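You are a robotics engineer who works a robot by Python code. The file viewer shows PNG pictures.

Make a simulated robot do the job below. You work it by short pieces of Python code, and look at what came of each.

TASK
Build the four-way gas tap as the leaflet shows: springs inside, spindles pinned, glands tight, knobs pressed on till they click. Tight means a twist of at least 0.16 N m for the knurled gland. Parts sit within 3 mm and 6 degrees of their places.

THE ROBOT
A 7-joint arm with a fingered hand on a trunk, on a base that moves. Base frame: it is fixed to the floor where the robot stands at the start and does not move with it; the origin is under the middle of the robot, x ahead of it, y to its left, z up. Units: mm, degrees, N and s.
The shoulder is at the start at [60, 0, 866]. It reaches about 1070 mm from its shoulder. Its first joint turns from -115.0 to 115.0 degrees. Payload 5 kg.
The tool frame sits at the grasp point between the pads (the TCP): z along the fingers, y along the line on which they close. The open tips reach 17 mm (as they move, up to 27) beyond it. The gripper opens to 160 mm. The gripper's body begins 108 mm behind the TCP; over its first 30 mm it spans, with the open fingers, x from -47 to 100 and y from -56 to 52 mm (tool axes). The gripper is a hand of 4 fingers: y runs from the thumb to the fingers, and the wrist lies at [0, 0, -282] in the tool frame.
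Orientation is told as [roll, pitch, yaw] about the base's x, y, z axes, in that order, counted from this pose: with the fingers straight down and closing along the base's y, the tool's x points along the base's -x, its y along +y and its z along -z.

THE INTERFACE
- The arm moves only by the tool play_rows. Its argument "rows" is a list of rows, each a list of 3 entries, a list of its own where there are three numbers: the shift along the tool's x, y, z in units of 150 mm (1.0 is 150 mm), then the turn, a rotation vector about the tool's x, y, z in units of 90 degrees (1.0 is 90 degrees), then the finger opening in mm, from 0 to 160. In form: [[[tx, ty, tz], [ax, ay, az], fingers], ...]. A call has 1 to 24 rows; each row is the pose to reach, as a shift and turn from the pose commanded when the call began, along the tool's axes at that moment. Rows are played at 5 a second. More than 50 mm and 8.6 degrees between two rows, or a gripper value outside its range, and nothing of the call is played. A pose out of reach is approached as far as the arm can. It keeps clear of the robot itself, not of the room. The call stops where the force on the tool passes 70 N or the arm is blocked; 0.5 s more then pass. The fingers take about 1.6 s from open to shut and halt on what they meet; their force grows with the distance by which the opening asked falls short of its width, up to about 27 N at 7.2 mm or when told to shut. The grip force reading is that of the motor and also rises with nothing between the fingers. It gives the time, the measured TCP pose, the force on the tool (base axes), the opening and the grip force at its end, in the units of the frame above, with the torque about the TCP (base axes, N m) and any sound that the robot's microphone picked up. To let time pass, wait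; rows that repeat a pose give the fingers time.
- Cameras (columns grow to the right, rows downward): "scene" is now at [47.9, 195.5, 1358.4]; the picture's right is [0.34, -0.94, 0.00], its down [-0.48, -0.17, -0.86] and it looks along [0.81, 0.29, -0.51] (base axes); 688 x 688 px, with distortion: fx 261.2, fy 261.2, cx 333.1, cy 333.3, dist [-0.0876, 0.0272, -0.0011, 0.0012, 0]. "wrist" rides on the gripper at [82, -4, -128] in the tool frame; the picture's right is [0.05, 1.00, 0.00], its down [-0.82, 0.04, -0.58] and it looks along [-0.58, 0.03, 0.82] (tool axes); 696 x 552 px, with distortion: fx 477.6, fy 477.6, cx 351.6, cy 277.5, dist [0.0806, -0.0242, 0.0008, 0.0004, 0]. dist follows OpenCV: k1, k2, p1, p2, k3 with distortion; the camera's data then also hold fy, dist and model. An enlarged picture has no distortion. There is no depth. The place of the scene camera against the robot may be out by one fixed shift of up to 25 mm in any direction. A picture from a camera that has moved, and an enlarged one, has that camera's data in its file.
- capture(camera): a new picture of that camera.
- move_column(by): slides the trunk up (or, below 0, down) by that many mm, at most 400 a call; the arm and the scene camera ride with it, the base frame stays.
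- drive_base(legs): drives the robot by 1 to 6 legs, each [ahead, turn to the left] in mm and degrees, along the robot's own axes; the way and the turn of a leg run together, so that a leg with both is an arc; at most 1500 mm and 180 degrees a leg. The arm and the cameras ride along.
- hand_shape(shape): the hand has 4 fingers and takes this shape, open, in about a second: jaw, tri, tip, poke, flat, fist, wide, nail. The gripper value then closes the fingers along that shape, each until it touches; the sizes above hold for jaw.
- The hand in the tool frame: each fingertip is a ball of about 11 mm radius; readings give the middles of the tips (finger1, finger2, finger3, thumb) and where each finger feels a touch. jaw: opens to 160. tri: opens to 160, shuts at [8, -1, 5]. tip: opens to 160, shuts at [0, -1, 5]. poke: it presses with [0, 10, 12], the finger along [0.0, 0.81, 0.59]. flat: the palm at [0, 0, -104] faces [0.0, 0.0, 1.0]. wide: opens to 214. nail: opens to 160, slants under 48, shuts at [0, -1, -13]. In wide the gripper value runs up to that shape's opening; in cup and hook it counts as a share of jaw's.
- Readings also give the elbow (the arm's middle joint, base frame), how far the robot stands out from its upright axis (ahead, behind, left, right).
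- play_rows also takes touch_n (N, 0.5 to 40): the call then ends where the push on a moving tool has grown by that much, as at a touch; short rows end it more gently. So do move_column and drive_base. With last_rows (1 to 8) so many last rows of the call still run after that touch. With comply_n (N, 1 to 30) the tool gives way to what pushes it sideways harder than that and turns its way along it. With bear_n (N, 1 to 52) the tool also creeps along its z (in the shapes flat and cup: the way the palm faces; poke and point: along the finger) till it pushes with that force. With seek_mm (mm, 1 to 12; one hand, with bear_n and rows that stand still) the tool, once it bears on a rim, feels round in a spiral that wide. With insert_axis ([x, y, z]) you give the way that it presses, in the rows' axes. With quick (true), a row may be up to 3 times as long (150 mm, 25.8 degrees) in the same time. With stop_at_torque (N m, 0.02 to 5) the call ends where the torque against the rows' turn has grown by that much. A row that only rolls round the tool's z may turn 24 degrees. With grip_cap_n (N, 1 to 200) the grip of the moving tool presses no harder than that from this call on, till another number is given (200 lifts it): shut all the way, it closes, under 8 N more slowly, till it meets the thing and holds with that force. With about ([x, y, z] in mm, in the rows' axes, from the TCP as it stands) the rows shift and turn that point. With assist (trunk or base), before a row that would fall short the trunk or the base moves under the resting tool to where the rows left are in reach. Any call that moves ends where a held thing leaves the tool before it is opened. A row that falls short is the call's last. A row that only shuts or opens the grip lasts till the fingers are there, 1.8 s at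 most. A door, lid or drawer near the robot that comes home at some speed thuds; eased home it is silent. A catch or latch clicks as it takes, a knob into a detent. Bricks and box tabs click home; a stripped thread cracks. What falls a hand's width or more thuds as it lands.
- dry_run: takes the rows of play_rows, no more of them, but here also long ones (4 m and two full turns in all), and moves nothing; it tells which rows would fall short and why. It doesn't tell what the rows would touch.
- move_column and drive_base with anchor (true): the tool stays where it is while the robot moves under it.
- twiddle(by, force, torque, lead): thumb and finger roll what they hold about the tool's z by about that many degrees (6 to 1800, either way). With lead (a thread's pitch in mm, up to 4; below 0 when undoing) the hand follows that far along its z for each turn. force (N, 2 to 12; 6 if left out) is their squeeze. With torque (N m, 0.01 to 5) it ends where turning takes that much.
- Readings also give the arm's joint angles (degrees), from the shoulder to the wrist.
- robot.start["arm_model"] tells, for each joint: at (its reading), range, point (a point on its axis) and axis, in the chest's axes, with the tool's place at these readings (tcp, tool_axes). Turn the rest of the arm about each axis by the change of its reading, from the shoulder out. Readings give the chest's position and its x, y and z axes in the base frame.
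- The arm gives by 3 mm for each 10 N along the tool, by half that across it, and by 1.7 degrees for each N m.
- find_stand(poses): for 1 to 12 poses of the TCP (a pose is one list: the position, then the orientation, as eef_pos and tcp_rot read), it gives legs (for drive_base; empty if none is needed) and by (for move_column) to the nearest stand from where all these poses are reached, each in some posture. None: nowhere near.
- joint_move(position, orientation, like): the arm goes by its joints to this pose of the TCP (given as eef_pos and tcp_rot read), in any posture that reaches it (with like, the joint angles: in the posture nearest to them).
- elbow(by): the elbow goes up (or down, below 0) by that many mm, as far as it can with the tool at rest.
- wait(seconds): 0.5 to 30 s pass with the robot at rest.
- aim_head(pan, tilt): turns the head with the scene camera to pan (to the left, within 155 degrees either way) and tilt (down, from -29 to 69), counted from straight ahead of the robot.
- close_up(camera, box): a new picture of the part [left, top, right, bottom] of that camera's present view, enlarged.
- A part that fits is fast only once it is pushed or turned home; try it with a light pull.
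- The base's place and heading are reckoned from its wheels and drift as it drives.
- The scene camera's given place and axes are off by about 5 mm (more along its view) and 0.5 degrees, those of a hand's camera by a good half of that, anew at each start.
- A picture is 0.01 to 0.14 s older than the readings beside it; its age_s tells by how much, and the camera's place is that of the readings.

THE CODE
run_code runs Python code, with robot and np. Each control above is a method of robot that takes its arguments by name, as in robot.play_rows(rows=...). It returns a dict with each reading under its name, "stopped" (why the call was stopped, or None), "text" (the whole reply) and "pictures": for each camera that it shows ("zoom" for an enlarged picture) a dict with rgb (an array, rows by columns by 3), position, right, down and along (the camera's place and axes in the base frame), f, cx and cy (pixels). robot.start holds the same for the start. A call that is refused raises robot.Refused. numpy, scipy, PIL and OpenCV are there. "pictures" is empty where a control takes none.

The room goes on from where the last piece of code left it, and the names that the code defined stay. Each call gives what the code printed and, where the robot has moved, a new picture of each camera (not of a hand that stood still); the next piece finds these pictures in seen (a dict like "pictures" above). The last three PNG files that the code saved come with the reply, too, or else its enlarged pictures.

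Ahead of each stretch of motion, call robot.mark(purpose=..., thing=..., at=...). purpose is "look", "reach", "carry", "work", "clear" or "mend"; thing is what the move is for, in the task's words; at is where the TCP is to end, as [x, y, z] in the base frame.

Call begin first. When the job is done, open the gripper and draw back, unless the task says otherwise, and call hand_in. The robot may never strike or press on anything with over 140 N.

Request:
begin()

```text
The code runs in /workdir/runs/start0.
clock: 0.0
eef_pos: [449.7, 305.8, 1142.0]
tcp_rot: [0.0, 0.1, 0.0]
force: [-0.1, 0.4, -0.3]
moment: [-0.01, 0.02, 0.01]
grip_width: 159.8
finger_force: 0.0
shape: jaw
fingertips: [[29.8, 90.2, 6.7], [0.5, 90.3, 6.9], [-29.8, 90.4, 6.8], [-0.1, -91.8, 3.9]]
joint angles: [-28.2, 18.0, 16.3, 47.6, -70.4, 153.6, -113.5]
elbow: [192.9, 83.7, 1222.6]
trunk travel left (down, up): [-475.0, 515.0]
robot x, y, heading: [0.8, 3.3, -0.1]
stands out: [510.0, 302.0, 408.0, 345.0]
chest position: [-0.2, 1.1, 865.8]
chest axes: [[1.0, 0.0, 0.0], [0.0, 1.0, -0.0001], [0.0, 0.0001, 1.0]]
head pan, tilt: [19.7, 30.9]
at 0 s; pictures: scene, wrist
```

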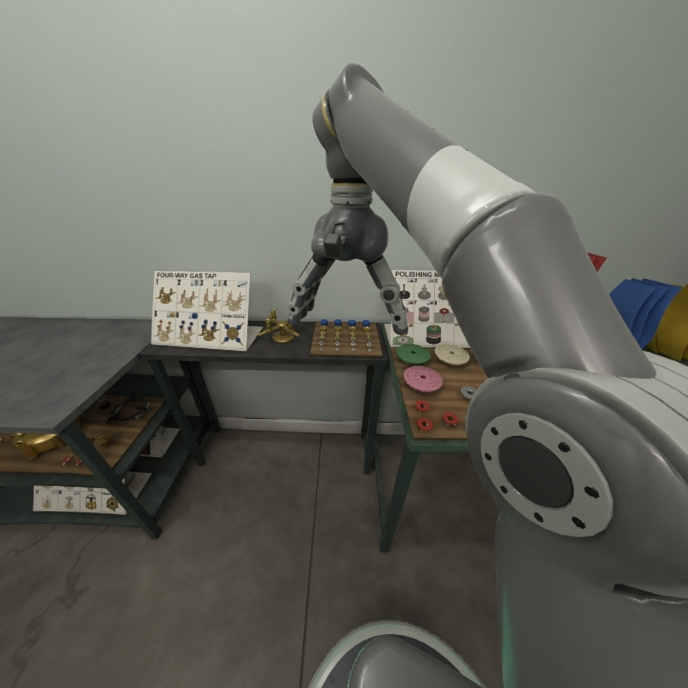

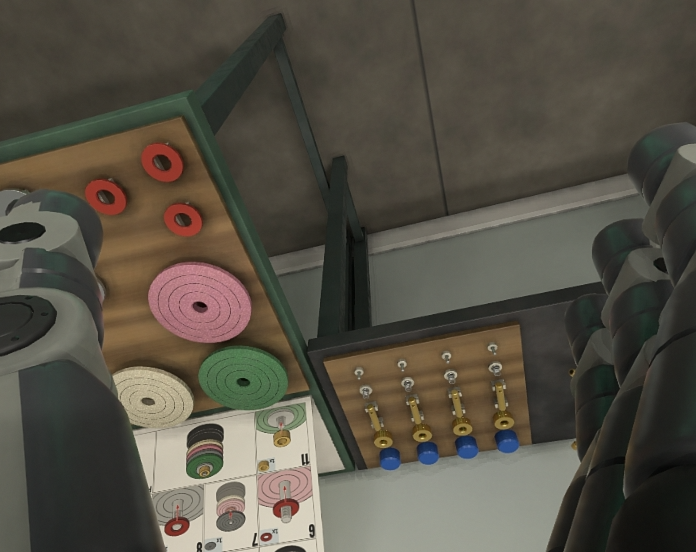

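```python
from PIL import Image
import cv2, json
print(robot.start.keys())
print(robot.start['arm_model'])
for k,v in robot.start['pictures'].items():
    print(k,{a:b for a,b in v.items() if a!='rgb'})
def sv(r,name,key='zoom'):
    p=r['pictures'][key]; Image.fromarray(p['rgb']).save(name); return p
z1=sv(robot.close_up(camera='scene',box=[145,255,260,370]),'leaf.png')
z2=sv(robot.close_up(camera='scene',box=[245,290,320,365]),'body.png')
z3=sv(robot.close_up(camera='scene',box=[300,290,390,380]),'parts.png')
print({a:b for a,b in z1.items() if a!='rgb'}, z1['rgb'].shape)
```

```text
dict_keys(['stopped', 'text', 'clock', 'eef_pos', 'tcp_rot', 'force', 'moment', 'grip_width', 'finger_force', 'shape', 'fingertips', 'joint angles', 'elbow', 'trunk travel left (down, up)', 'robot x, y, heading', 'stands out', 'chest position', 'chest axes', 'head pan, tilt', 'pictures', 'arm_model'])
{'at': [-28.21, 18.03, 16.26, 47.6, -70.35, 153.61, -113.48], 'range': [[-112.0, 112.0], [-18.0, 155.0], [-147.0, 147.0], [2.0, 147.0], [-164.0, 164.0], [-164.0, 164.0], [-172.0, 172.0]], 'point': [[60.0, -0.1, -99.9], [60.0, -0.1, 0.1], [91.6, 16.8, 110.4], [192.0, 83.2, 356.2], [267.7, 144.8, 445.0], [449.5, 305.1, 557.8], [449.5, 305.1, 487.8]], 'axis': [[0.0, 0.0001, -1.0], [-0.4727, 0.8812, 0.0001], [0.2727, 0.1462, 0.9509], [-0.6884, 0.7201, 0.0868], [0.6802, 0.5995, 0.4219], [0.3451, 0.7945, -0.4997], [0.0, 0.0006, -1.0]], 'slides': [False, False, False, False, False, False, False], 'tcp': [449.5, 305.2, 276.0], 'tool_axes': [[-1.0, 0.0001, 0.0], [0.0001, 1.0, 0.0006], [0.0, 0.0006, -1.0]]}
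scene {'position': array([  47.9,  195.5, 1358.4]), 'right': array([ 3.378e-01, -9.412e-01,  1.000e-04]), 'down': array([-0.4832, -0.1735, -0.8582]), 'along': array([ 0.8077,  0.2898, -0.5134]), 'f': 261.2, 'cx': 333.1, 'cy': 333.3, 'fy': 261.2, 'dist': array([-0.0876,  0.0272, -0.0011,  0.0012,  0.    ]), 'model': 'radial', 'age_s': 0.041}
wrist {'position': array([ 367.7,  301.3, 1269.3]), 'right': array([-5.210e-02,  9.987e-01, -8.000e-04]), 'down': array([0.815 , 0.043 , 0.5778]), 'along': array([ 0.5771,  0.0294, -0.8161]), 'f': 477.6, 'cx': 351.6, 'cy': 277.5, 'fy': 477.6, 'dist': array([ 0.0806, -0.0242,  0.0008,  0.0004,  0.    ]), 'model': 'radial', 'age_s': 0.045}
{'position': array([  47.9,  195.5, 1358.4]), 'right': array([ 3.378e-01, -9.412e-01,  1.000e-04]), 'down': array([-0.4832, -0.1735, -0.8582]), 'along': array([ 0.8077,  0.2898, -0.5134]), 'f': 1447.9, 'cx': 1096.2, 'cy': 464.2, 'age_s': 0.041} (688, 688, 3)
at 0 s; pictures: leaf.png, body.png, parts.png
```

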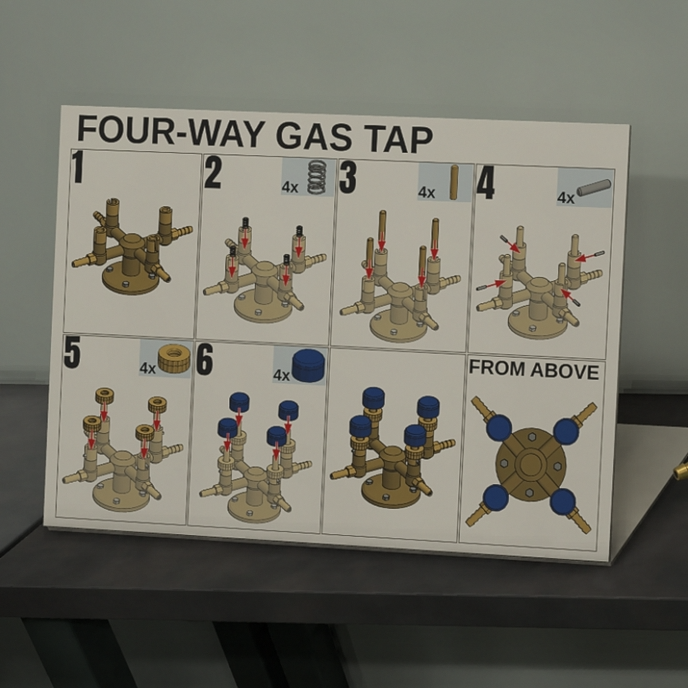

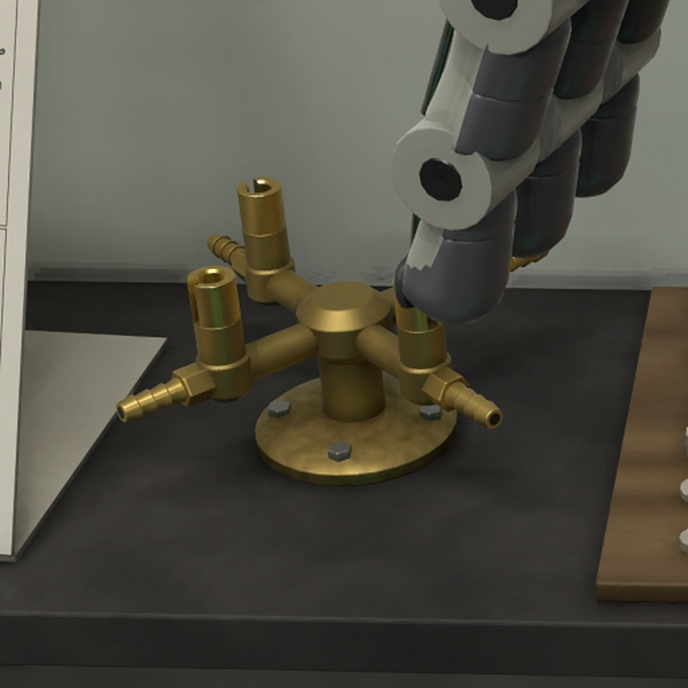

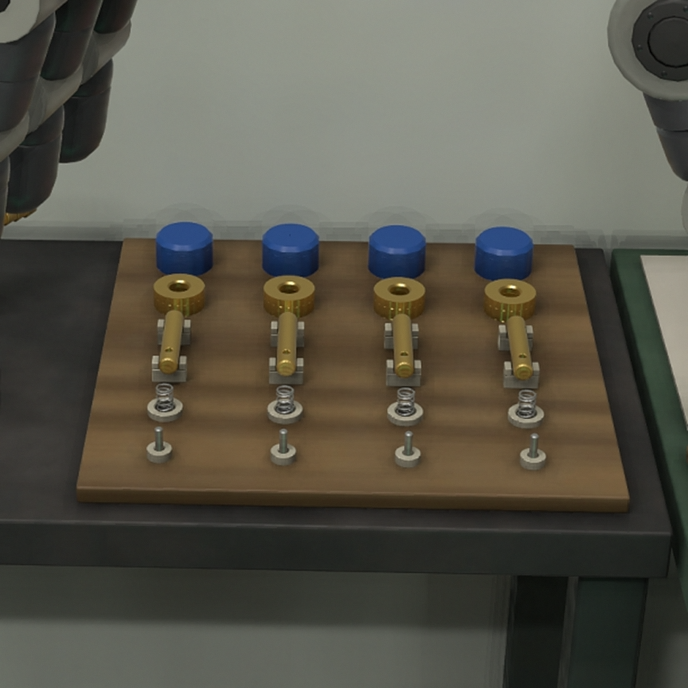

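```python
z=sv(robot.close_up(camera='scene',box=[175,275,255,320]),'l1.png')
z=sv(robot.close_up(camera='scene',box=[148,305,252,352]),'l2.png')
zw=sv(robot.close_up(camera='wrist',box=[340,320,540,480]),'w.png')
print({a:b for a,b in zw.items() if a!='rgb'}, zw['rgb'].shape)
```

```text
{'position': array([ 367.7,  301.3, 1269.3]), 'right': array([-5.210e-02,  9.987e-01, -8.000e-04]), 'down': array([0.815 , 0.043 , 0.5778]), 'along': array([ 0.5771,  0.0294, -0.8161]), 'f': 1662.7, 'cx': 44.3, 'cy': -145.8, 'age_s': 0.045} (549, 696, 3)
at 0 s; pictures: l1.png, l2.png, w.png
```

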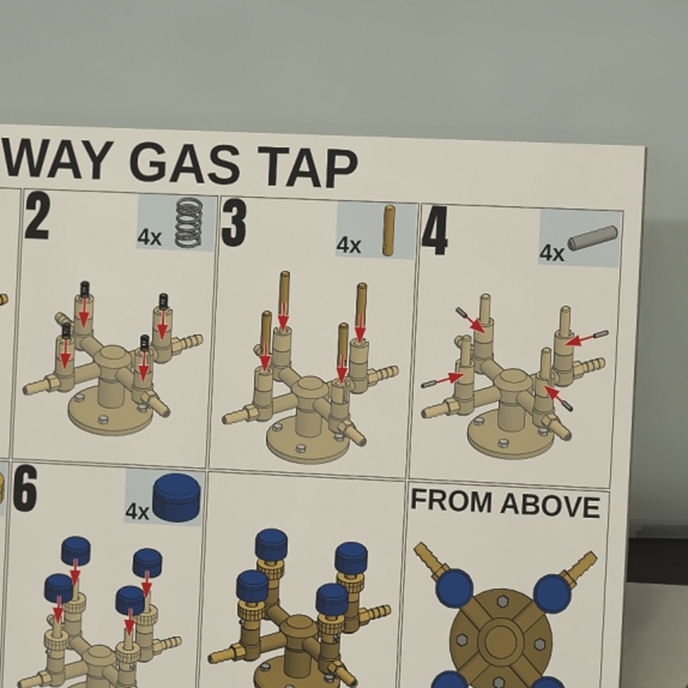

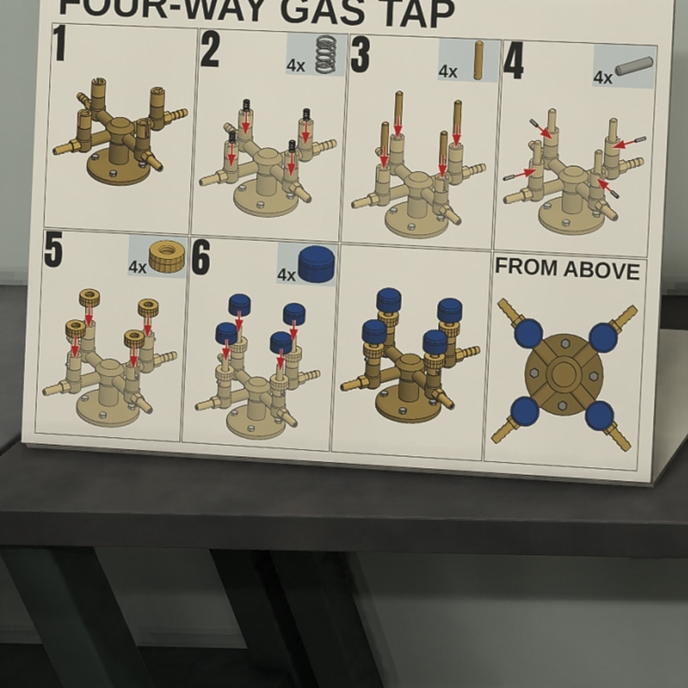

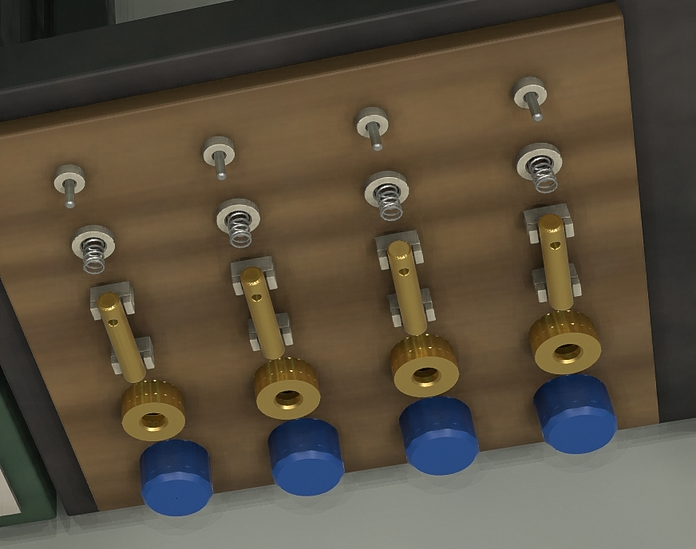

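```python
from scipy.spatial.transform import Rotation as Rot
from scipy.optimize import least_squares
np.set_printoptions(precision=2,suppress=True,linewidth=160)
def ray(p,u,v):
    x=(u-p['cx'])/p['f']; y=(v-p['cy'])/p.get('fy',p['f'])
    if 'dist' in p and p['dist'] is not None:
        K=np.array([[p['f'],0,p['cx']],[0,p.get('fy',p['f']),p['cy']],[0,0,1]])
        x,y=cv2.undistortPointsIter(np.array([[[u,v]]],float),K,np.array(p['dist']),None,None,(3,100,1e-9))[0,0]
    d=x*np.array(p['right'])+y*np.array(p['down'])+np.array(p['along'])
    return np.array(p['position'],float),d/np.linalg.norm(d)
def proj(p,X):
    X=np.atleast_2d(np.array(X,float))-np.array(p['position'])
    c=np.stack([X@np.array(p['right']),X@np.array(p['down']),X@np.array(p['along'])],1)
    K=np.array([[p['f'],0,p['cx']],[0,p.get('fy',p['f']),p['cy']],[0,0,1]])
    d=np.array(p['dist']) if 'dist' in p and p['dist'] is not None else np.zeros(5)
    return cv2.projectPoints(c,np.zeros(3),np.zeros(3),K,d)[0][:,0,:].squeeze()
def tri(*rays):
    A=np.zeros((3,3));b=np.zeros(3)
    for o,d in rays:
        M=np.eye(3)-np.outer(d,d);A+=M;b+=M@o
    X=np.linalg.solve(A,b)
    return X,[float(np.linalg.norm(np.cross(X-o,d))) for o,d in rays]
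def atz(p,u,v,z):
    o,d=ray(p,u,v);return o+d*(z-o[2])/d[2]
pairs={'knobL':((184,234),(578,425)),'knobR':((503,239),(176,488)),'glandL':((179,286),(567,352)),'glandR':((510,291),(153,421)),'pinL':((159,429),(536,117)),'pinR':((534,436),(70,204)),'boardFL':((78,488),(622,16)),'spHoleL':((168,350),(555,245))}
for k,(a,b) in pairs.items():
    print(k,*tri(ray(z3,*a),ray(zw,*b)))
```

```text
knobL [961.38 561.63 832.55] [2.4432679961338377, 2.4432679961333865]
knobR [1007.97  392.12  837.26] [0.3674737494071354, 0.36747374940725175]
glandL [941.53 557.59 810.44] [2.1227331449145597, 2.1227331449147426]
glandR [991.61 382.23 815.01] [0.9110115573467327, 0.9110115573466173]
pinL [803.91 513.44 810.95] [2.49769725474238, 2.497697254742287]
pinR [856.26 337.61 814.61] [1.2523294506447196, 1.252329450644935]
boardFL [769.17 543.09 791.1 ] [2.2373916202193938, 2.2373916202194697]
spHoleL [872.45 536.13 812.71] [2.43749707173615, 2.4374970717360624]
at 0 s; pictures: none, as the robot has not moved
```

```python
S0=robot.start['pictures']['scene'];W0=robot.start['pictures']['wrist']
for n,uv,z in [('green leg',(385,550),0),('left leg',(156,537),0),('black legL',(202,464),0),('black legR',(368,473),0),('wall',(300,433),0),('wall2',(230,430),0),('black FL',(139,354),780),('black FR',(386,360),780),('black BR',(380,322),780),('green corner',(409,446),780),('green2',(466,446),780),('left corner',(57,428),780),('left2',(0,430),780),('leafletBL',(152,345),780),('leafletBR',(246,350),780),('base front',(390,621),300)]:
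    print(n,atz(S0,*uv,z))
for n,uv,z in [('body base',(356,428),786),('towerFL',(213,274),880),('towerBL',(259,184),880),('hub',(344,297),850)]:
    print(n,atz(z2,*uv,z))
print(tri(ray(S0,409,446),ray(W0,190,92)))
print(tri(ray(z3,669,530),ray(W0,307,341)))
sv(robot.close_up(camera='scene',box=[250,270,365,385]),'a.png');
```

```text
green leg [534.24 131.7    0.  ]
left leg [ 218.08 1110.84    0.  ]
black legL [ 580.96 1173.6     0.  ]
black legR [859.27 286.08   0.  ]
wall [973.94 747.46  -0.  ]
wall2 [ 834.99 1174.92    0.  ]
black FL [ 545.87 1192.36  780.  ]
black FR [842.87 273.02 780.  ]
black BR [1128.22  350.91  780.  ]
green corner [497.93 152.44 780.  ]
green2 [543.56  12.64 780.  ]
left corner [ 205.42 1077.35  780.  ]
left2 [ 149.4  1216.43  780.  ]
leafletBL [ 612.24 1200.01  780.  ]
leafletBR [721.29 801.33 780.  ]
base front [263.22 101.91 300.  ]
body base [851.43 704.81 786.  ]
towerFL [810.98 741.76 880.  ]
towerBL [895.69 769.9  880.  ]
hub [859.58 708.38 850.  ]
(array([501.8 , 150.92, 776.27]), [1.431754427258449, 1.4317544272583225])
(array([785.49, 264.18, 823.71]), [2.5381055876198735, 2.5381055876199468])
at 0 s; pictures: a.png
```

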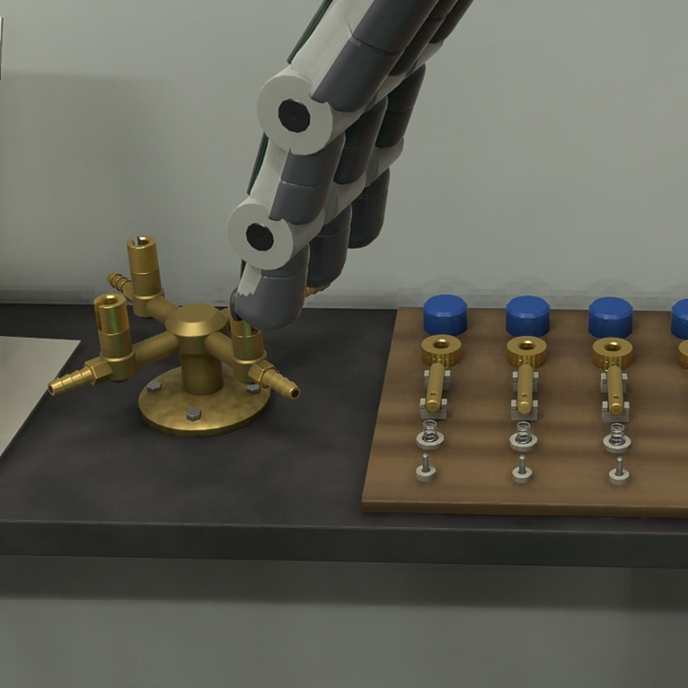

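```python
TH=np.radians(17.9)
RB=Rot.from_euler('z',TH).as_matrix()   # bench->base
def B(x): return RB.T@np.array(x,float)
def Wd(x): return RB@np.array(x,float)
# leaflet rectangle fit
px=[(44,526),(610,561),(630,125),(62,105)]
def f(q):
    bl=np.array([q[0],q[1],781.]);a=q[2];w=q[3];h=q[4];t=q[5]
    e=np.array([np.sin(a),-np.cos(a),0]);n=np.array([np.cos(a),np.sin(a),0]);up=n*np.sin(t)+np.array([0,0,np.cos(t)])
    P=np.array([bl,bl+w*e,bl+w*e+h*up,bl+h*up]);f.P=P
    return (proj(z1,P)-np.array(px)).ravel()
r=least_squares(f,[612,1200,.3,410,300,.3]);print(r.x,r.fun);print([B(p) for p in f.P])
print('foot',B(atz(z2,166,338,781)),B(atz(z2,14,556,781)))
print('back edge',B(atz(z2,100,282,780)),B(atz(z2,620,290,780)),'front',B(atz(z2,100,611,780)),B(atz(z2,600,622,780)))
print('skirting',B(atz(S0,300,433,0)),B(atz(S0,230,430,0)))
print('body',B(atz(z2,356,428,786)))
for k,(a,b) in pairs.items(): print(k,B(tri(ray(z3,*a),ray(zw,*b))[0]))
print('wrist view: table corner',B(atz(W0,307,340,780)),B(atz(W0,600,283,780)),'back',B(atz(W0,540,443,780)),B(atz(W0,357,470,780)))
print(B(atz(z3,669,535,780)),B(atz(z3,603,250,780)))
im=Image.fromarray(z2['rgb']).crop((100,160,540,500)).resize((1320,1020),Image.LANCZOS);im.save('a.png')
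im=Image.open('l1.png').crop((200,180,640,480)).resize((1320,900),Image.LANCZOS);im.save('b.png')
```

```text
[ 616.56 1209.85    0.24  425.07  304.21    0.53] [ 0.22 -0.06 -0.41  0.05  0.41 -0.33 -0.23  0.35]
[array([958.57, 961.78, 781.  ]), array([927.64, 537.84, 781.  ]), array([1080.04,  526.72, 1044.05]), array([1110.97,  950.66, 1044.05])]
foot [1116.6   522.18  781.  ] [926.33 537.   781.  ]
back edge [1175.89  572.71  780.  ] [1175.9   301.81  780.  ] front [889.4  489.24 780.  ] [888.46 281.31 780.  ]
skirting [1156.53  411.93   -0.  ] [1155.69  861.4     0.  ]
body [1026.84  409.    786.  ]
knobL [1087.47  238.95  832.55]
knobR [1079.7    63.33  837.26]
glandL [1067.33  241.21  810.44]
glandR [1061.09   58.95  815.01]
pinL [922.81 241.5  810.95]
pinR [918.57  58.09 814.61]
boardFL [898.86 280.39 791.1 ]
spHoleL [995.01 242.02 812.71]
wrist view: table corner [863.5   -2.58 780.  ] [864.21 379.7  780.  ] back [1172.4   294.33  780.  ] [1172.7   -11.63  780.  ]
[885.53  -5.46 780.  ] [1174.17   -7.93  780.  ]
at 0 s; pictures: a.png, b.png
```

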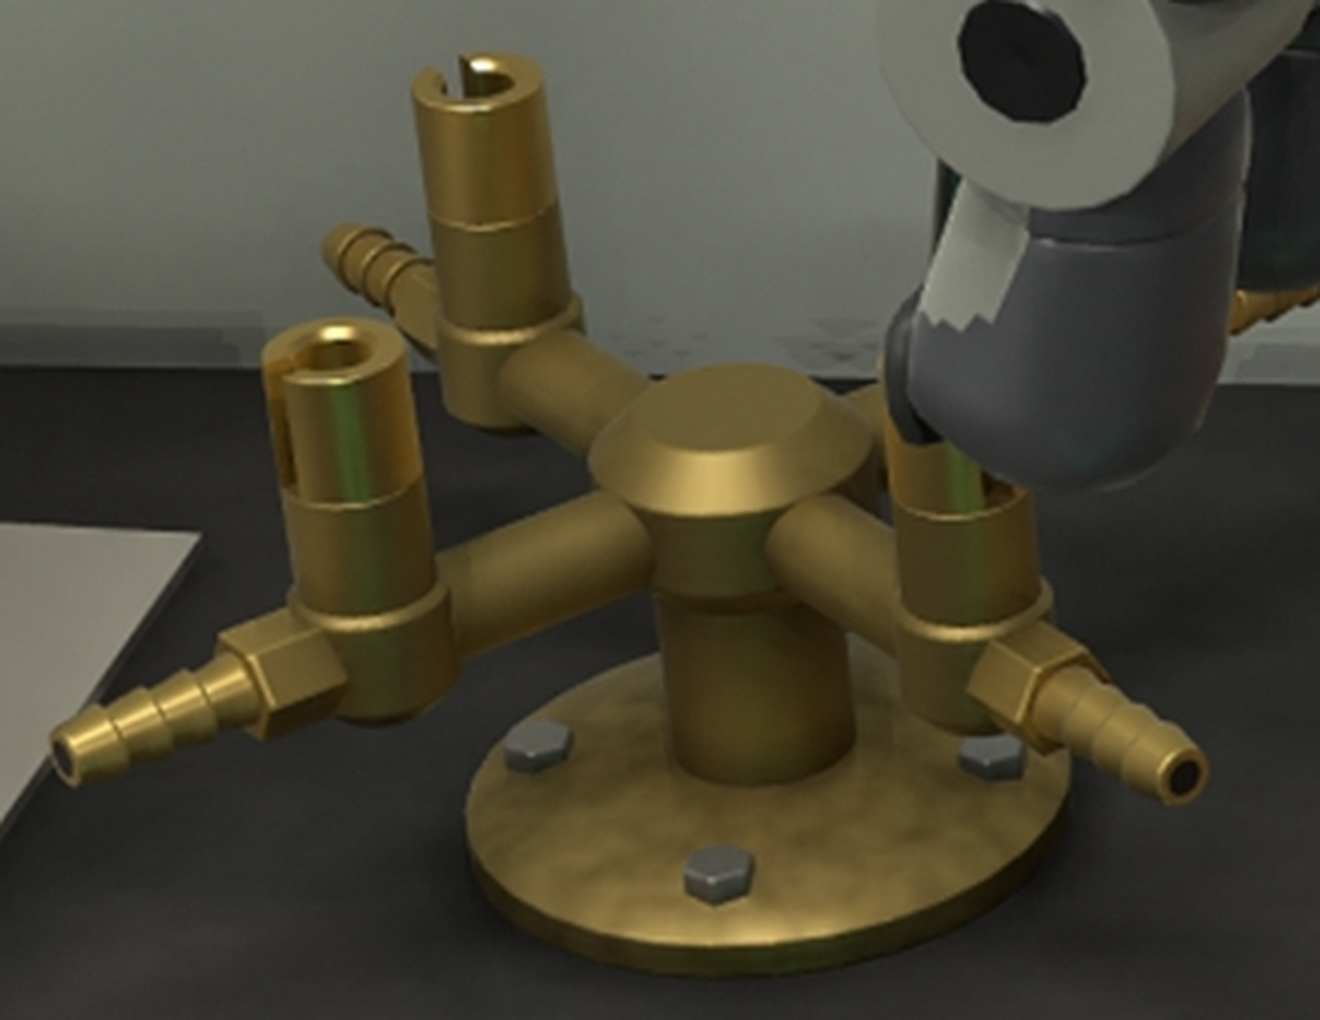

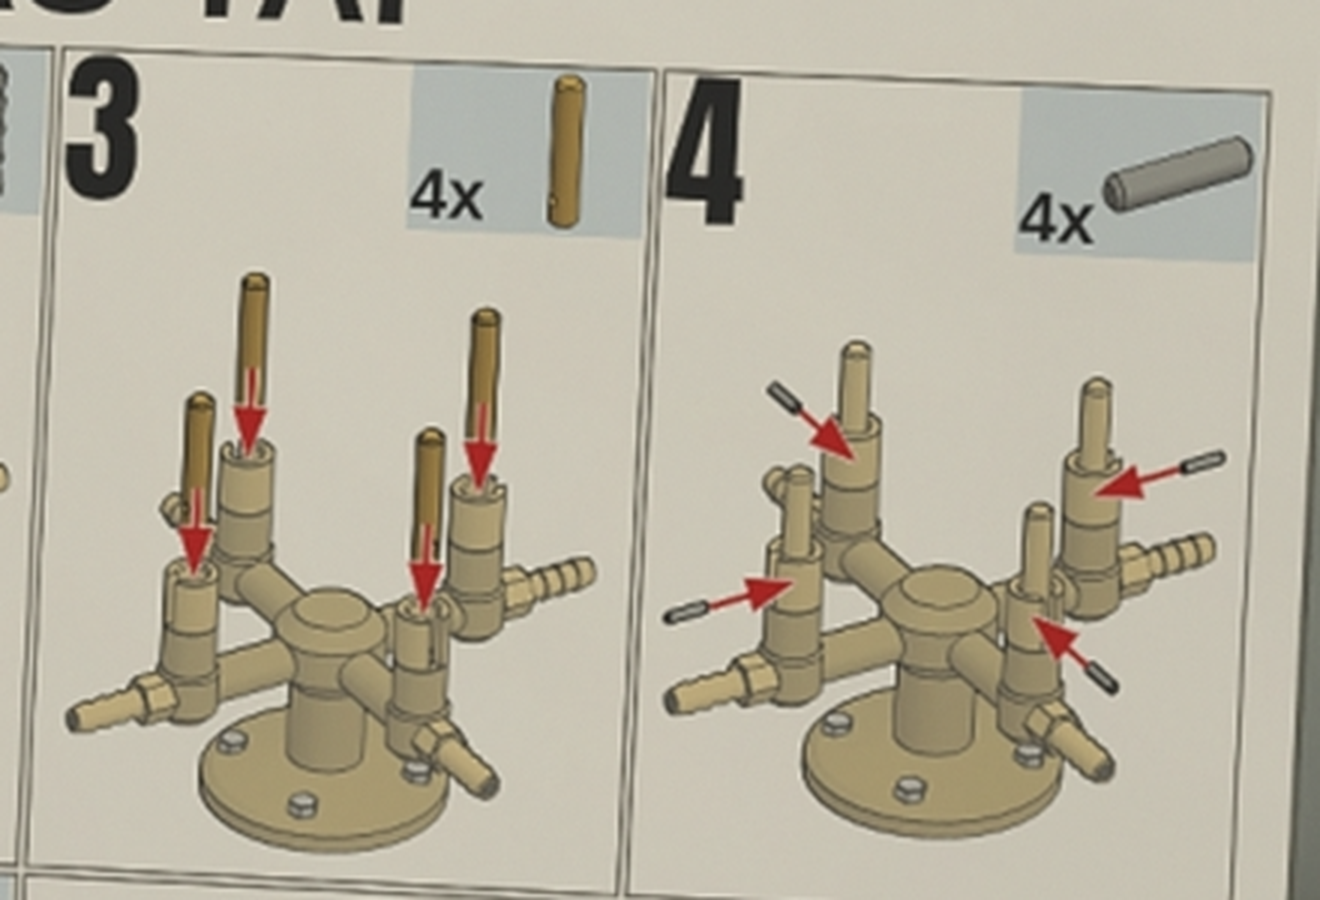

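```python
AM=robot.start['arm_model']
Q0=np.array(AM['at']);AX=np.array(AM['axis']);AX/=np.linalg.norm(AX,axis=1)[:,None];PT=np.array(AM['point']);RNG=np.array(AM['range'])
T0p=np.array(AM['tcp']);T0R=np.array(AM['tool_axes']).T
def rodr(a,t):
    K=np.array([[0,-a[2],a[1]],[a[2],0,-a[0]],[-a[1],a[0],0]]);return np.eye(3)+np.sin(t)*K+(1-np.cos(t))*K@K
def fk(q):
    R=np.eye(3);t=np.zeros(3);pts=[];axs=[]
    for i in range(7):
        pts.append(R@PT[i]+t);axs.append(R@AX[i])
        Ri=rodr(AX[i],np.radians(q[i]-Q0[i]));t=t+R@(PT[i]-Ri@PT[i]);R=R@Ri
    return R@T0p+t,R@T0R,np.array(pts),np.array(axs)
def ik(p,R,q0,it=60,cen=0.0):
    q=np.array(q0,float)
    for k in range(it):
        pp,RR,pts,axs=fk(q)
        e=np.r_[p-pp,300*Rot.from_matrix(R@RR.T).as_rotvec()]
        if np.linalg.norm(e)<0.05 and (cen==0 or k>25): break
        J=np.vstack([np.cross(axs,pp-pts).T,300*axs.T])
        Ji=J.T@np.linalg.inv(J@J.T+100*np.eye(6))
        dq=Ji@e
        if cen and k<25:
            m=(q-RNG.mean(1))/(RNG[:,1]-RNG[:,0])*2
            dq+=(np.eye(7)-np.linalg.pinv(J)@J)@(-cen*m**5)
        dq=np.degrees(dq);s=np.abs(dq).max()
        if s>20:dq*=20/s
        q=np.clip(q+dq,RNG[:,0],RNG[:,1])
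    pp,RR,_,_=fk(q)
    return q,np.linalg.norm(np.r_[p-pp,300*Rot.from_matrix(R@RR.T).as_rotvec()])
R00=np.diag([-1.,1,-1])
def rpy2R(rpy): return Rot.from_euler('xyz',rpy,degrees=True).as_matrix()@R00
def R2rpy(R): return Rot.from_matrix(R@R00).as_euler('xyz',degrees=True)
def nrm(v): v=np.array(v,float);return v/np.linalg.norm(v)
def ZX(z,x):
    z=nrm(z);x=np.array(x,float);x=nrm(x-z*(x@z));return np.stack([x,np.cross(z,x),z],1)
U=np.array([1.,0,0]);V=np.array([0,1.,0]);Z=np.array([0,0,1.])
sd=lambda a:np.sin(np.radians(a));cd=lambda a:np.cos(np.radians(a))
C=np.array([1027,409,0.])
rad={'RL':nrm([1,1,0]),'RR':nrm([1,-1,0]),'FL':nrm([-1,1,0]),'FR':nrm([-1,-1,0])}
poses={}
for v in (58,241):
    poses[f'spr{v}']=([945,v,808],ZX(-Z,-U))
    poses[f'knob{v}']=([1085,v,812],ZX(-Z,-U))
    poses[f'spn{v}']=([1030,v,808],ZX(-Z*cd(15)-U*sd(15),U))
    poses[f'pin{v}']=([920,v,808],ZX(nrm([1,-.4,0])*sd(80)-Z*cd(80),Z))
for k,r_ in rad.items():
    poses['top'+k]=(C+65*r_+Z*905,ZX(-Z,-U))
    h=r_ if r_[0]>0 else -r_
    poses['spn'+k]=(C+65*r_+Z*930,ZX(h*cd(15)-Z*sd(15),Z))
    poses['pin'+k]=(C+85*r_+Z*880,ZX(-Z*cd(10)-r_*sd(10),r_))
rng=np.random.default_rng(0)
def best(p,R,n=8):
    out=[]
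    for i in range(n):
        q0=np.array([rng.uniform(-60,60),rng.uniform(20,90),rng.uniform(-60,60),rng.uniform(50,120),rng.uniform(-150,150),rng.uniform(-120,120),rng.uniform(-150,150)])
        q,e=ik(p,R,q0,cen=.5)
        if e<1: out.append((np.min(np.minimum(q-RNG[:,0],RNG[:,1]-q)),q))
    return max(out,key=lambda a:a[0]) if out else (-1,None)
import time;t=time.time()
for st in [(400,400,0,1016),(450,400,0,1016),(400,400,-15,1116),(350,380,-10,1016)]:
    Rc=Rot.from_euler('z',st[2],degrees=True).as_matrix();pc=np.array([st[0],st[1],st[3]])
    print(st,{k:int(best(Rc.T@(np.array(p)-pc),Rc.T@R,5)[0]) for k,(p,R) in poses.items()})
print(time.time()-t)
print(B(atz(S0,393,345,781)),B(atz(W0,312,397,781)), tri(ray(S0,393,347),ray(W0,312,397)))
```

```text
(400, 400, 0, 1016) {'spr58': 44, 'knob58': 57, 'spn58': 51, 'pin58': 8, 'spr241': 37, 'knob241': 67, 'spn241': 70, 'pin241': -1, 'topRL': 64, 'spnRL': 24, 'pinRL': 64, 'topRR': 53, 'spnRR': 25, 'pinRR': 64, 'topFL': 44, 'spnFL': 18, 'pinFL': 35, 'topFR': 44, 'spnFR': 16, 'pinFR': 34}
(450, 400, 0, 1016) {'spr58': 46, 'knob58': 61, 'spn58': 67, 'pin58': 4, 'spr241': 28, 'knob241': 55, 'spn241': 59, 'pin241': -1, 'topRL': 53, 'spnRL': 15, 'pinRL': 61, 'topRR': 46, 'spnRR': 17, 'pinRR': 55, 'topFL': 35, 'spnFL': 12, 'pinFL': 26, 'topFR': 35, 'spnFR': 10, 'pinFR': 26}
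(400, 400, -15, 1116) {'spr58': 52, 'knob58': 60, 'spn58': 54, 'pin58': 16, 'spr241': 36, 'knob241': 65, 'spn241': 70, 'pin241': 5, 'topRL': 58, 'spnRL': 26, 'pinRL': 68, 'topRR': 57, 'spnRR': 29, 'pinRR': 70, 'topFL': 40, 'spnFL': 23, 'pinFL': 32, 'topFR': 40, 'spnFR': 18, 'pinFR': 31}
(350, 380, -10, 1016) {'spr58': 60, 'knob58': 44, 'spn58': 35, 'pin58': 10, 'spr241': 45, 'knob241': 65, 'spn241': 59, 'pin241': 0, 'topRL': 64, 'spnRL': 31, 'pinRL': 48, 'topRR': 67, 'spnRR': 35, 'pinRR': 52, 'topFL': 47, 'spnFL': 29, 'pinFL': 46, 'topFR': 54, 'spnFR': 21, 'pinFR': 40}
17.234827518463135
[986.32 -41.38 781.  ] [974.99 -30.55 781.  ] (array([964.27, 266.46, 760.59]), [3.4865586144167158, 3.4865586144166123])
at 0 s; pictures: none, as the robot has not moved
```

```python
LOG=[]
class St: pass
st=St();st.r=robot.start;st.cmd=None;st.g=160
def upd(r,show=True):
    st.r=r;LOG.append({k:v for k,v in r.items() if k!='pictures'})
    if show: brief(r)
    return r
def pose(r=None):
    r=r or st.r
    return RB.T@np.array(r['eef_pos']),RB.T@rpy2R(r['tcp_rot'])
def brief(r):
    p,R=pose(r)
    print(f"t={r['clock']:.1f} p={p} z={R[:,2]} x={R[:,0]} F={RB.T@np.array(r['force'])} M={RB.T@np.array(r['moment'])} w={r['grip_width']} gf={r['finger_force']} stop={r['stopped']}")
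    known=('clock','eef_pos','tcp_rot','force:','moment','grip_width','finger_force','shape','fingertips','joint angles','elbow','trunk travel','robot x','stands out','chest','head pan')
    for l in r['text'].split('\n'):
        if l.strip() and not l.startswith(known): print('   |',l)
def mark(purpose,thing,at): robot.mark(purpose=purpose,thing=thing,at=[float(a) for a in Wd(at)])
def interp(p0,R0,g0,wps,step=45,ang=8.0):
    out=[]
    for w in wps:
        p1,R1,g1=w[:3];p1=np.array(p1,float)
        s=w[3] if len(w)>3 else step
        rv=Rot.from_matrix(R0.T@R1).as_rotvec()
        n=max(1,int(np.ceil(np.linalg.norm(p1-p0)/s-1e-6)),int(np.ceil(np.degrees(np.linalg.norm(rv))/ang-1e-6)))
        for i in range(1,n+1):
            a=i/n;out.append((p0+(p1-p0)*a,R0@Rot.from_rotvec(rv*a).as_matrix(),g0+(g1-g0)*a))
        p0,R0,g0=p1,R1,g1
    return out
def torows(p0,R0,seq):
    return [[[float(x) for x in R0.T@(p-p0)/150],[float(x) for x in Rot.from_matrix(R0.T@R).as_rotvec()/(np.pi/2)],float(np.clip(g,0,160))] for p,R,g in seq]
def cur(): return st.cmd if st.cmd is not None else pose()
def play(seq,show=True,**kw):
    while seq:
        n=len(seq);k=n if n<=24 else int(np.ceil(n/np.ceil(n/24)))
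        part,seq=seq[:k],seq[k:]
        p0,R0=cur()
        r=robot.play_rows(rows=torows(p0,R0,part),**kw);upd(r,show and (not seq or bool(r['stopped'])))
        st.g=part[-1][2]
        if r['stopped'] or 'bear_n' in kw or 'comply_n' in kw: st.cmd=None
        else: st.cmd=(part[-1][0],part[-1][1])
        if r['stopped']: break
    return r
def go(*wps,step=45,ang=8.0,**kw):
    p0,R0=cur();return play(interp(p0,R0,st.g,wps,step,ang),**kw)
def dry(*wps):
    p0,R0=cur();seq=[(np.array(w[0],float),w[1],w[2]) for w in wps]
    r=robot.dry_run(rows=torows(p0,R0,seq));print(r['text']);return r
mark('reach','spring',[880,200,1100])
upd(robot.hand_shape(shape='tip'));print(st.r['text'])
upd(robot.move_column(by=200));st.cmd=None
Rt=RB.T@rpy2R([0,0,10])
dry((B([545,-97,1100]),Rt,30))
```

```text
t=0.9 p=[ 521.92  152.78 1142.  ] z=[-0.  0. -1.] x=[-0.95  0.31  0.  ] F=[-0.7   0.44 -0.1 ] M=[0.03 0.01 0.03] w=159.8 gf=0.1 stop=None
clock: 0.9
eef_pos: [449.7, 305.8, 1142.0]
tcp_rot: [0.0, 0.1, 0.0]
force: [-0.8, 0.2, -0.1]
moment: [0.03, 0.02, 0.03]
grip_width: 159.8
finger_force: 0.1
shape: tip
fingertips: [[29.8, 123.0, -13.2], [0.5, 90.3, 6.9], [-30.1, 122.7, -14.3], [-0.4, -92.9, 3.4]]
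joint angles: [-28.2, 18.0, 16.3, 47.6, -70.3, 153.6, -113.5]
elbow: [192.9, 83.7, 1222.6]
trunk travel left (down, up): [-475.0, 515.0]
robot x, y, heading: [0.8, 3.3, -0.1]
stands out: [510.0, 302.0, 444.0, 345.0]
chest position: [-0.2, 1.1, 865.8]
chest axes: [[1.0, 0.0, -0.0001], [0.0, 1.0, -0.0002], [0.0001, 0.0002, 1.0]]
head pan, tilt: [19.7, 30.9]
t=3.9 p=[ 521.64  152.87 1341.6 ] z=[-0.  0. -1.] x=[-0.95  0.31  0.  ] F=[-0.09 -0.6  -0.2 ] M=[ 0.   -0.02 -0.01] w=159.8 gf=0.1 stop=None
every row is in reach
fingertips at the last pose, as now bent (base frame): [[494.0, 21.0, 1115.0], [530.0, -9.0, 1094.0], [553.0, 31.0, 1115.0], [562.0, -189.0, 1096.0]]
at 4 s; pictures: scene, wrist
```

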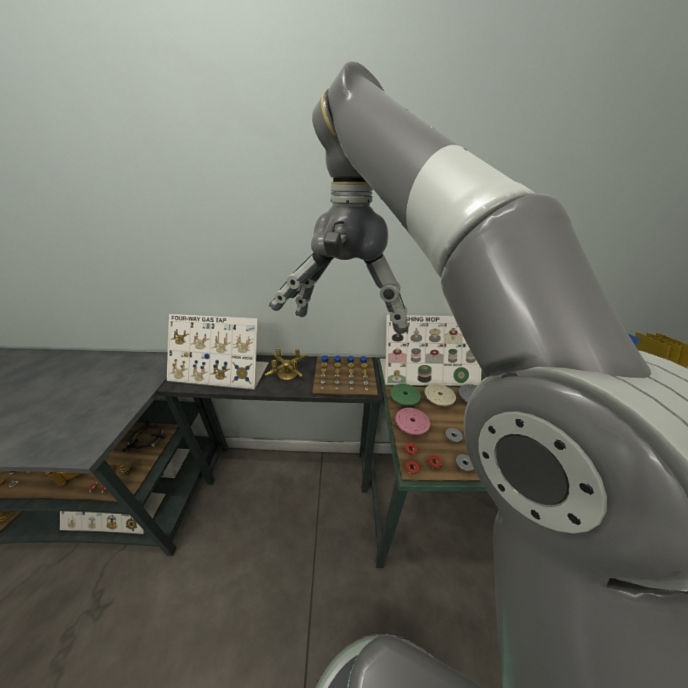

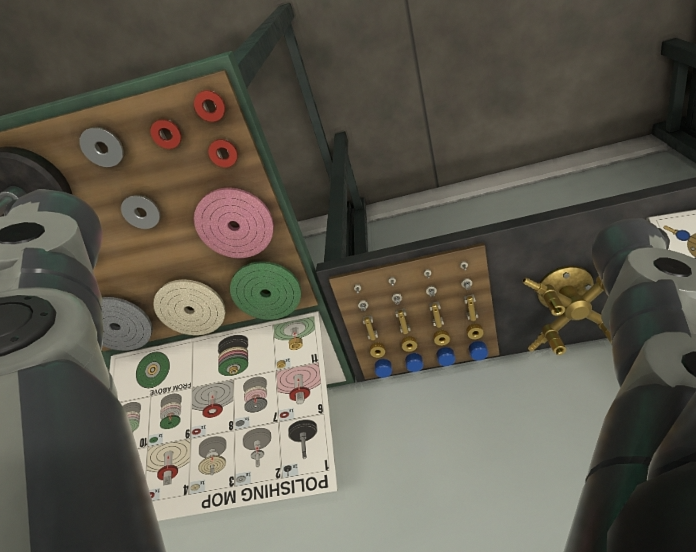

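```python
S1=seen['scene'];W1=seen['wrist']
z4=sv(robot.close_up(camera='scene',box=[245,310,360,425]),'a.png')
z5=sv(robot.close_up(camera='scene',box=[235,50,435,350]),'b.png')
z6=sv(robot.close_up(camera='wrist',box=[500,240,640,380]),'c.png')
print('mop leaflet',[B(tri(ray(S1,*a),ray(W1,*b))[0]) for a,b in [((387,316),(337,491)),((386,384),(320,312))]])
print('skirt top/bot',[B(atz(S1,*a,0)) for a in [(300,451),(240,449)]],[B(atz(W1,*a,0)) for a in [(437,187),(600,156)]], B(atz(W0,448,215,0)))
print('table back',[B(atz(W1,*a,780)) for a in [(356,381),(520,353)]],[B(atz(S1,*a,780)) for a in [(310,355),(100,351)]])
```

```text
mop leaflet [array([1124.24,  -31.74, 1039.77]), array([970.09, -30.23, 784.78])]
skirt top/bot [array([1163.9 ,  427.41,    0.  ]), array([1157.44,  837.06,   -0.  ])] [array([1162.83,  270.5 ,   -0.  ]), array([1193.56,  773.58,    0.  ])] [1164.48  276.31    0.  ]
table back [array([1168.6 ,  -11.89,  780.  ]), array([1171.7 ,  319.13,  780.  ])] [array([1183.61,  323.57,  780.  ]), array([1169.36, 1485.93,  780.  ])]
at 4 s; pictures: a.png, b.png, c.png
```

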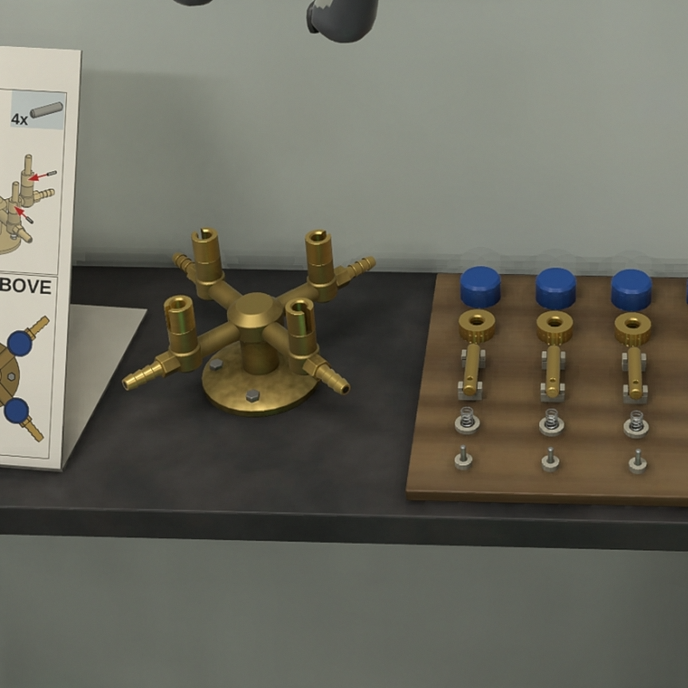

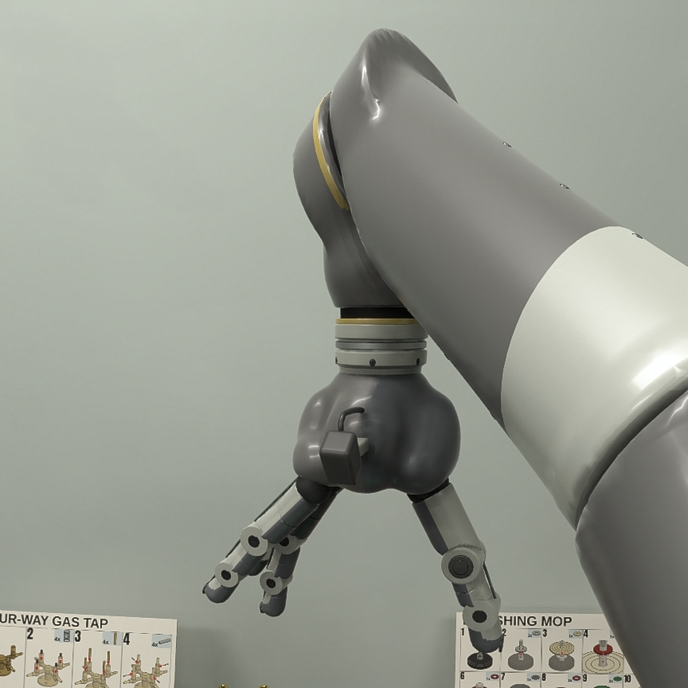

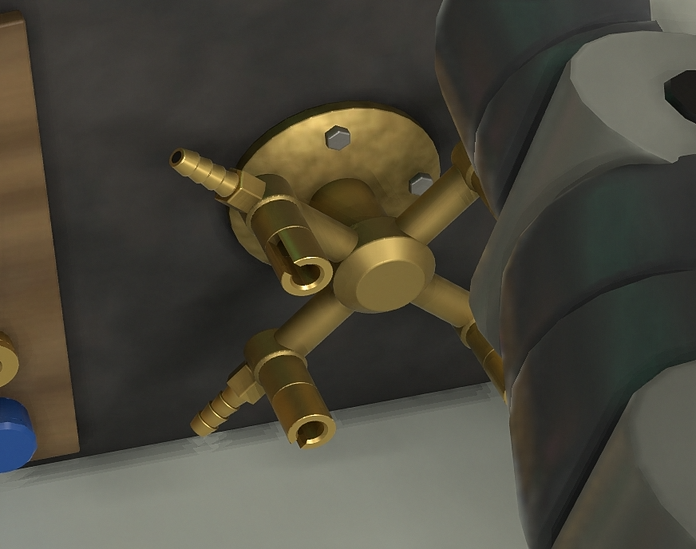

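```python
for n,a,b in [('FR',(300,305),(307,275)),('RR',(319,236),(312,431)),('hub',(256,304),(391,286))]:
    X,e=tri(ray(z4,*a),ray(z6,*b));print(n,B(X),e)
go((B([545,-97,1100]),Rt,30))
print(st.r['fingertips'],st.r['joint angles'],st.r['stands out'])
r=upd(robot.drive_base(legs=[[0,65],[528,0],[0,-57]]));st.cmd=None
print(r['text'])
```

```text
FR [978.99 360.34 889.83] [2.685242311525108, 2.6852423115255384]
RR [1064.6   359.87  890.91] [2.2560257347791746, 2.256025734779084]
hub [1028.74  405.45  852.23] [1.9393914399511658, 1.9393914399513374]
t=6.6 p=[ 487.73 -259.57 1100.6 ] z=[ 0.  0. -1.] x=[-0.99  0.14  0.  ] F=[0.18 1.52 0.2 ] M=[-0.02 -0.04  0.02] w=36.0 gf=1.8 stop=None
   | joints allow a turn about the tool's z of: [320.0, -30.0]
[[29.6, 123.7, -15.7], [-0.5, 25.2, 6.6], [-29.5, 124.2, -15.3], [0.0, -34.5, 3.2]] [9.1, 9.6, -2.8, 94.4, -26.2, 90.7, -138.9] [610.0, 302.0, 345.0, 345.0]
t=15.1 p=[ 883.17  216.74 1099.7 ] z=[ 0. -0. -1.] x=[-1.   -0.01 -0.  ] F=[-0.22 -0.03  0.9 ] M=[0.   0.01 0.03] w=29.6 gf=0.1 stop=None
clock: 15.1
eef_pos: [773.8, 477.7, 1099.7]
tcp_rot: [-0.2, -0.1, 18.6]
force: [-0.2, -0.1, 0.9]
moment: [0.0, 0.01, 0.03]
grip_width: 29.6
finger_force: 0.1
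shape: tip
fingertips: [[30.3, 123.7, -14.2], [-0.5, 25.2, 6.6], [-30.4, 123.1, -13.2], [-0.1, -27.9, 4.0]]
joint angles: [9.0, 9.5, -2.8, 94.6, -26.3, 90.4, -138.5]
elbow: [381.9, 497.5, 1438.0]
trunk travel left (down, up): [-673.0, 317.0]
robot x, y, heading: [224.4, 490.6, 8.6]
stands out: [610.0, 302.0, 345.0, 345.0]
chest position: [219.8, 492.5, 1063.6]
chest axes: [[0.9887, 0.15, 0.0], [-0.15, 0.9887, -0.0001], [0.0, 0.0001, 1.0]]
head pan, tilt: [19.7, 30.9]
at 15 s; pictures: scene, wrist
```

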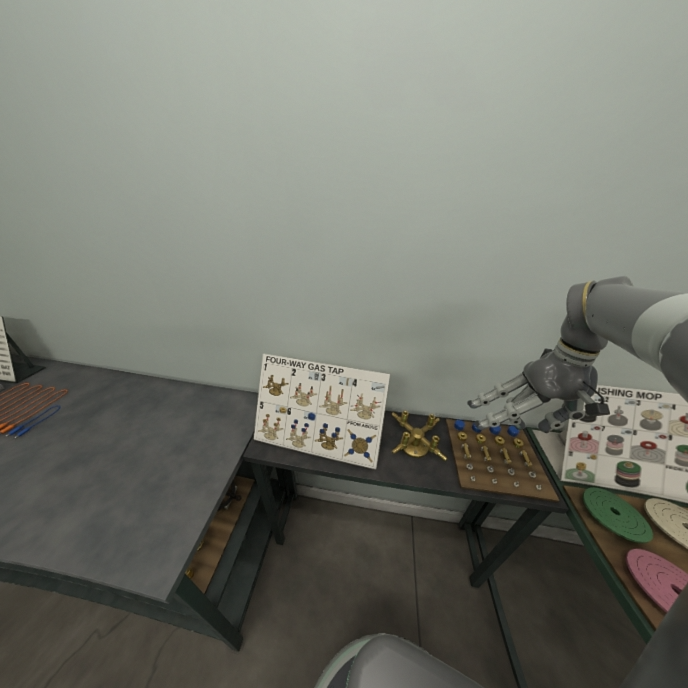

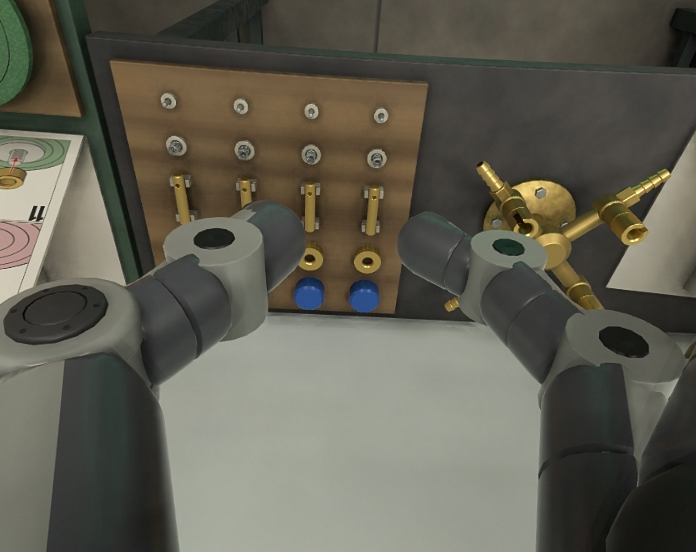

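```python
OBS={}
def cam_b(p):
    q=dict(p)
    for k in('position','right','down','along'): q[k]=RB.T@np.array(p[k],float)
    return q
def zoom(cam,box,name=None,key=None):
    p=cam_b(robot.close_up(camera=cam,box=[int(b) for b in box])['pictures']['zoom'])
    p['tcp']=pose();p['tips']=st.r['fingertips'];p['cam']=cam
    if name: Image.fromarray(p['rgb']).save(name)
    if key: OBS[key]=p
    return p
def full(cam,key=None):
    r=robot.capture(camera=cam);p=cam_b(r['pictures'][cam]);p['tcp']=pose();p['cam']=cam
    if key: OBS[key]=p
    return p
def zoom_at(cam,X,half=58,name=None,key=None):
    p=full(cam);u,v=proj(p,X);H,W=p['rgb'].shape[:2]
    hy=half*H/W
    u=np.clip(u,half,W-half);v=np.clip(v,hy,H-hy)
    return zoom(cam,[round(u-half),round(v-hy),round(u+half),round(v+hy)],name,key)
full('wrist','w2');full('scene','s2')
zoom('scene',[365,380,480,495],'a.png','s2body')
zoom('wrist',[470,140,690,315],'b.png','w2body')
zoom('wrist',[140,75,420,297],'c.png','w2parts')
zoom('scene',[440,395,560,515],None,'s2parts');
```

```text
at 15 s; pictures: a.png, b.png, c.png
```

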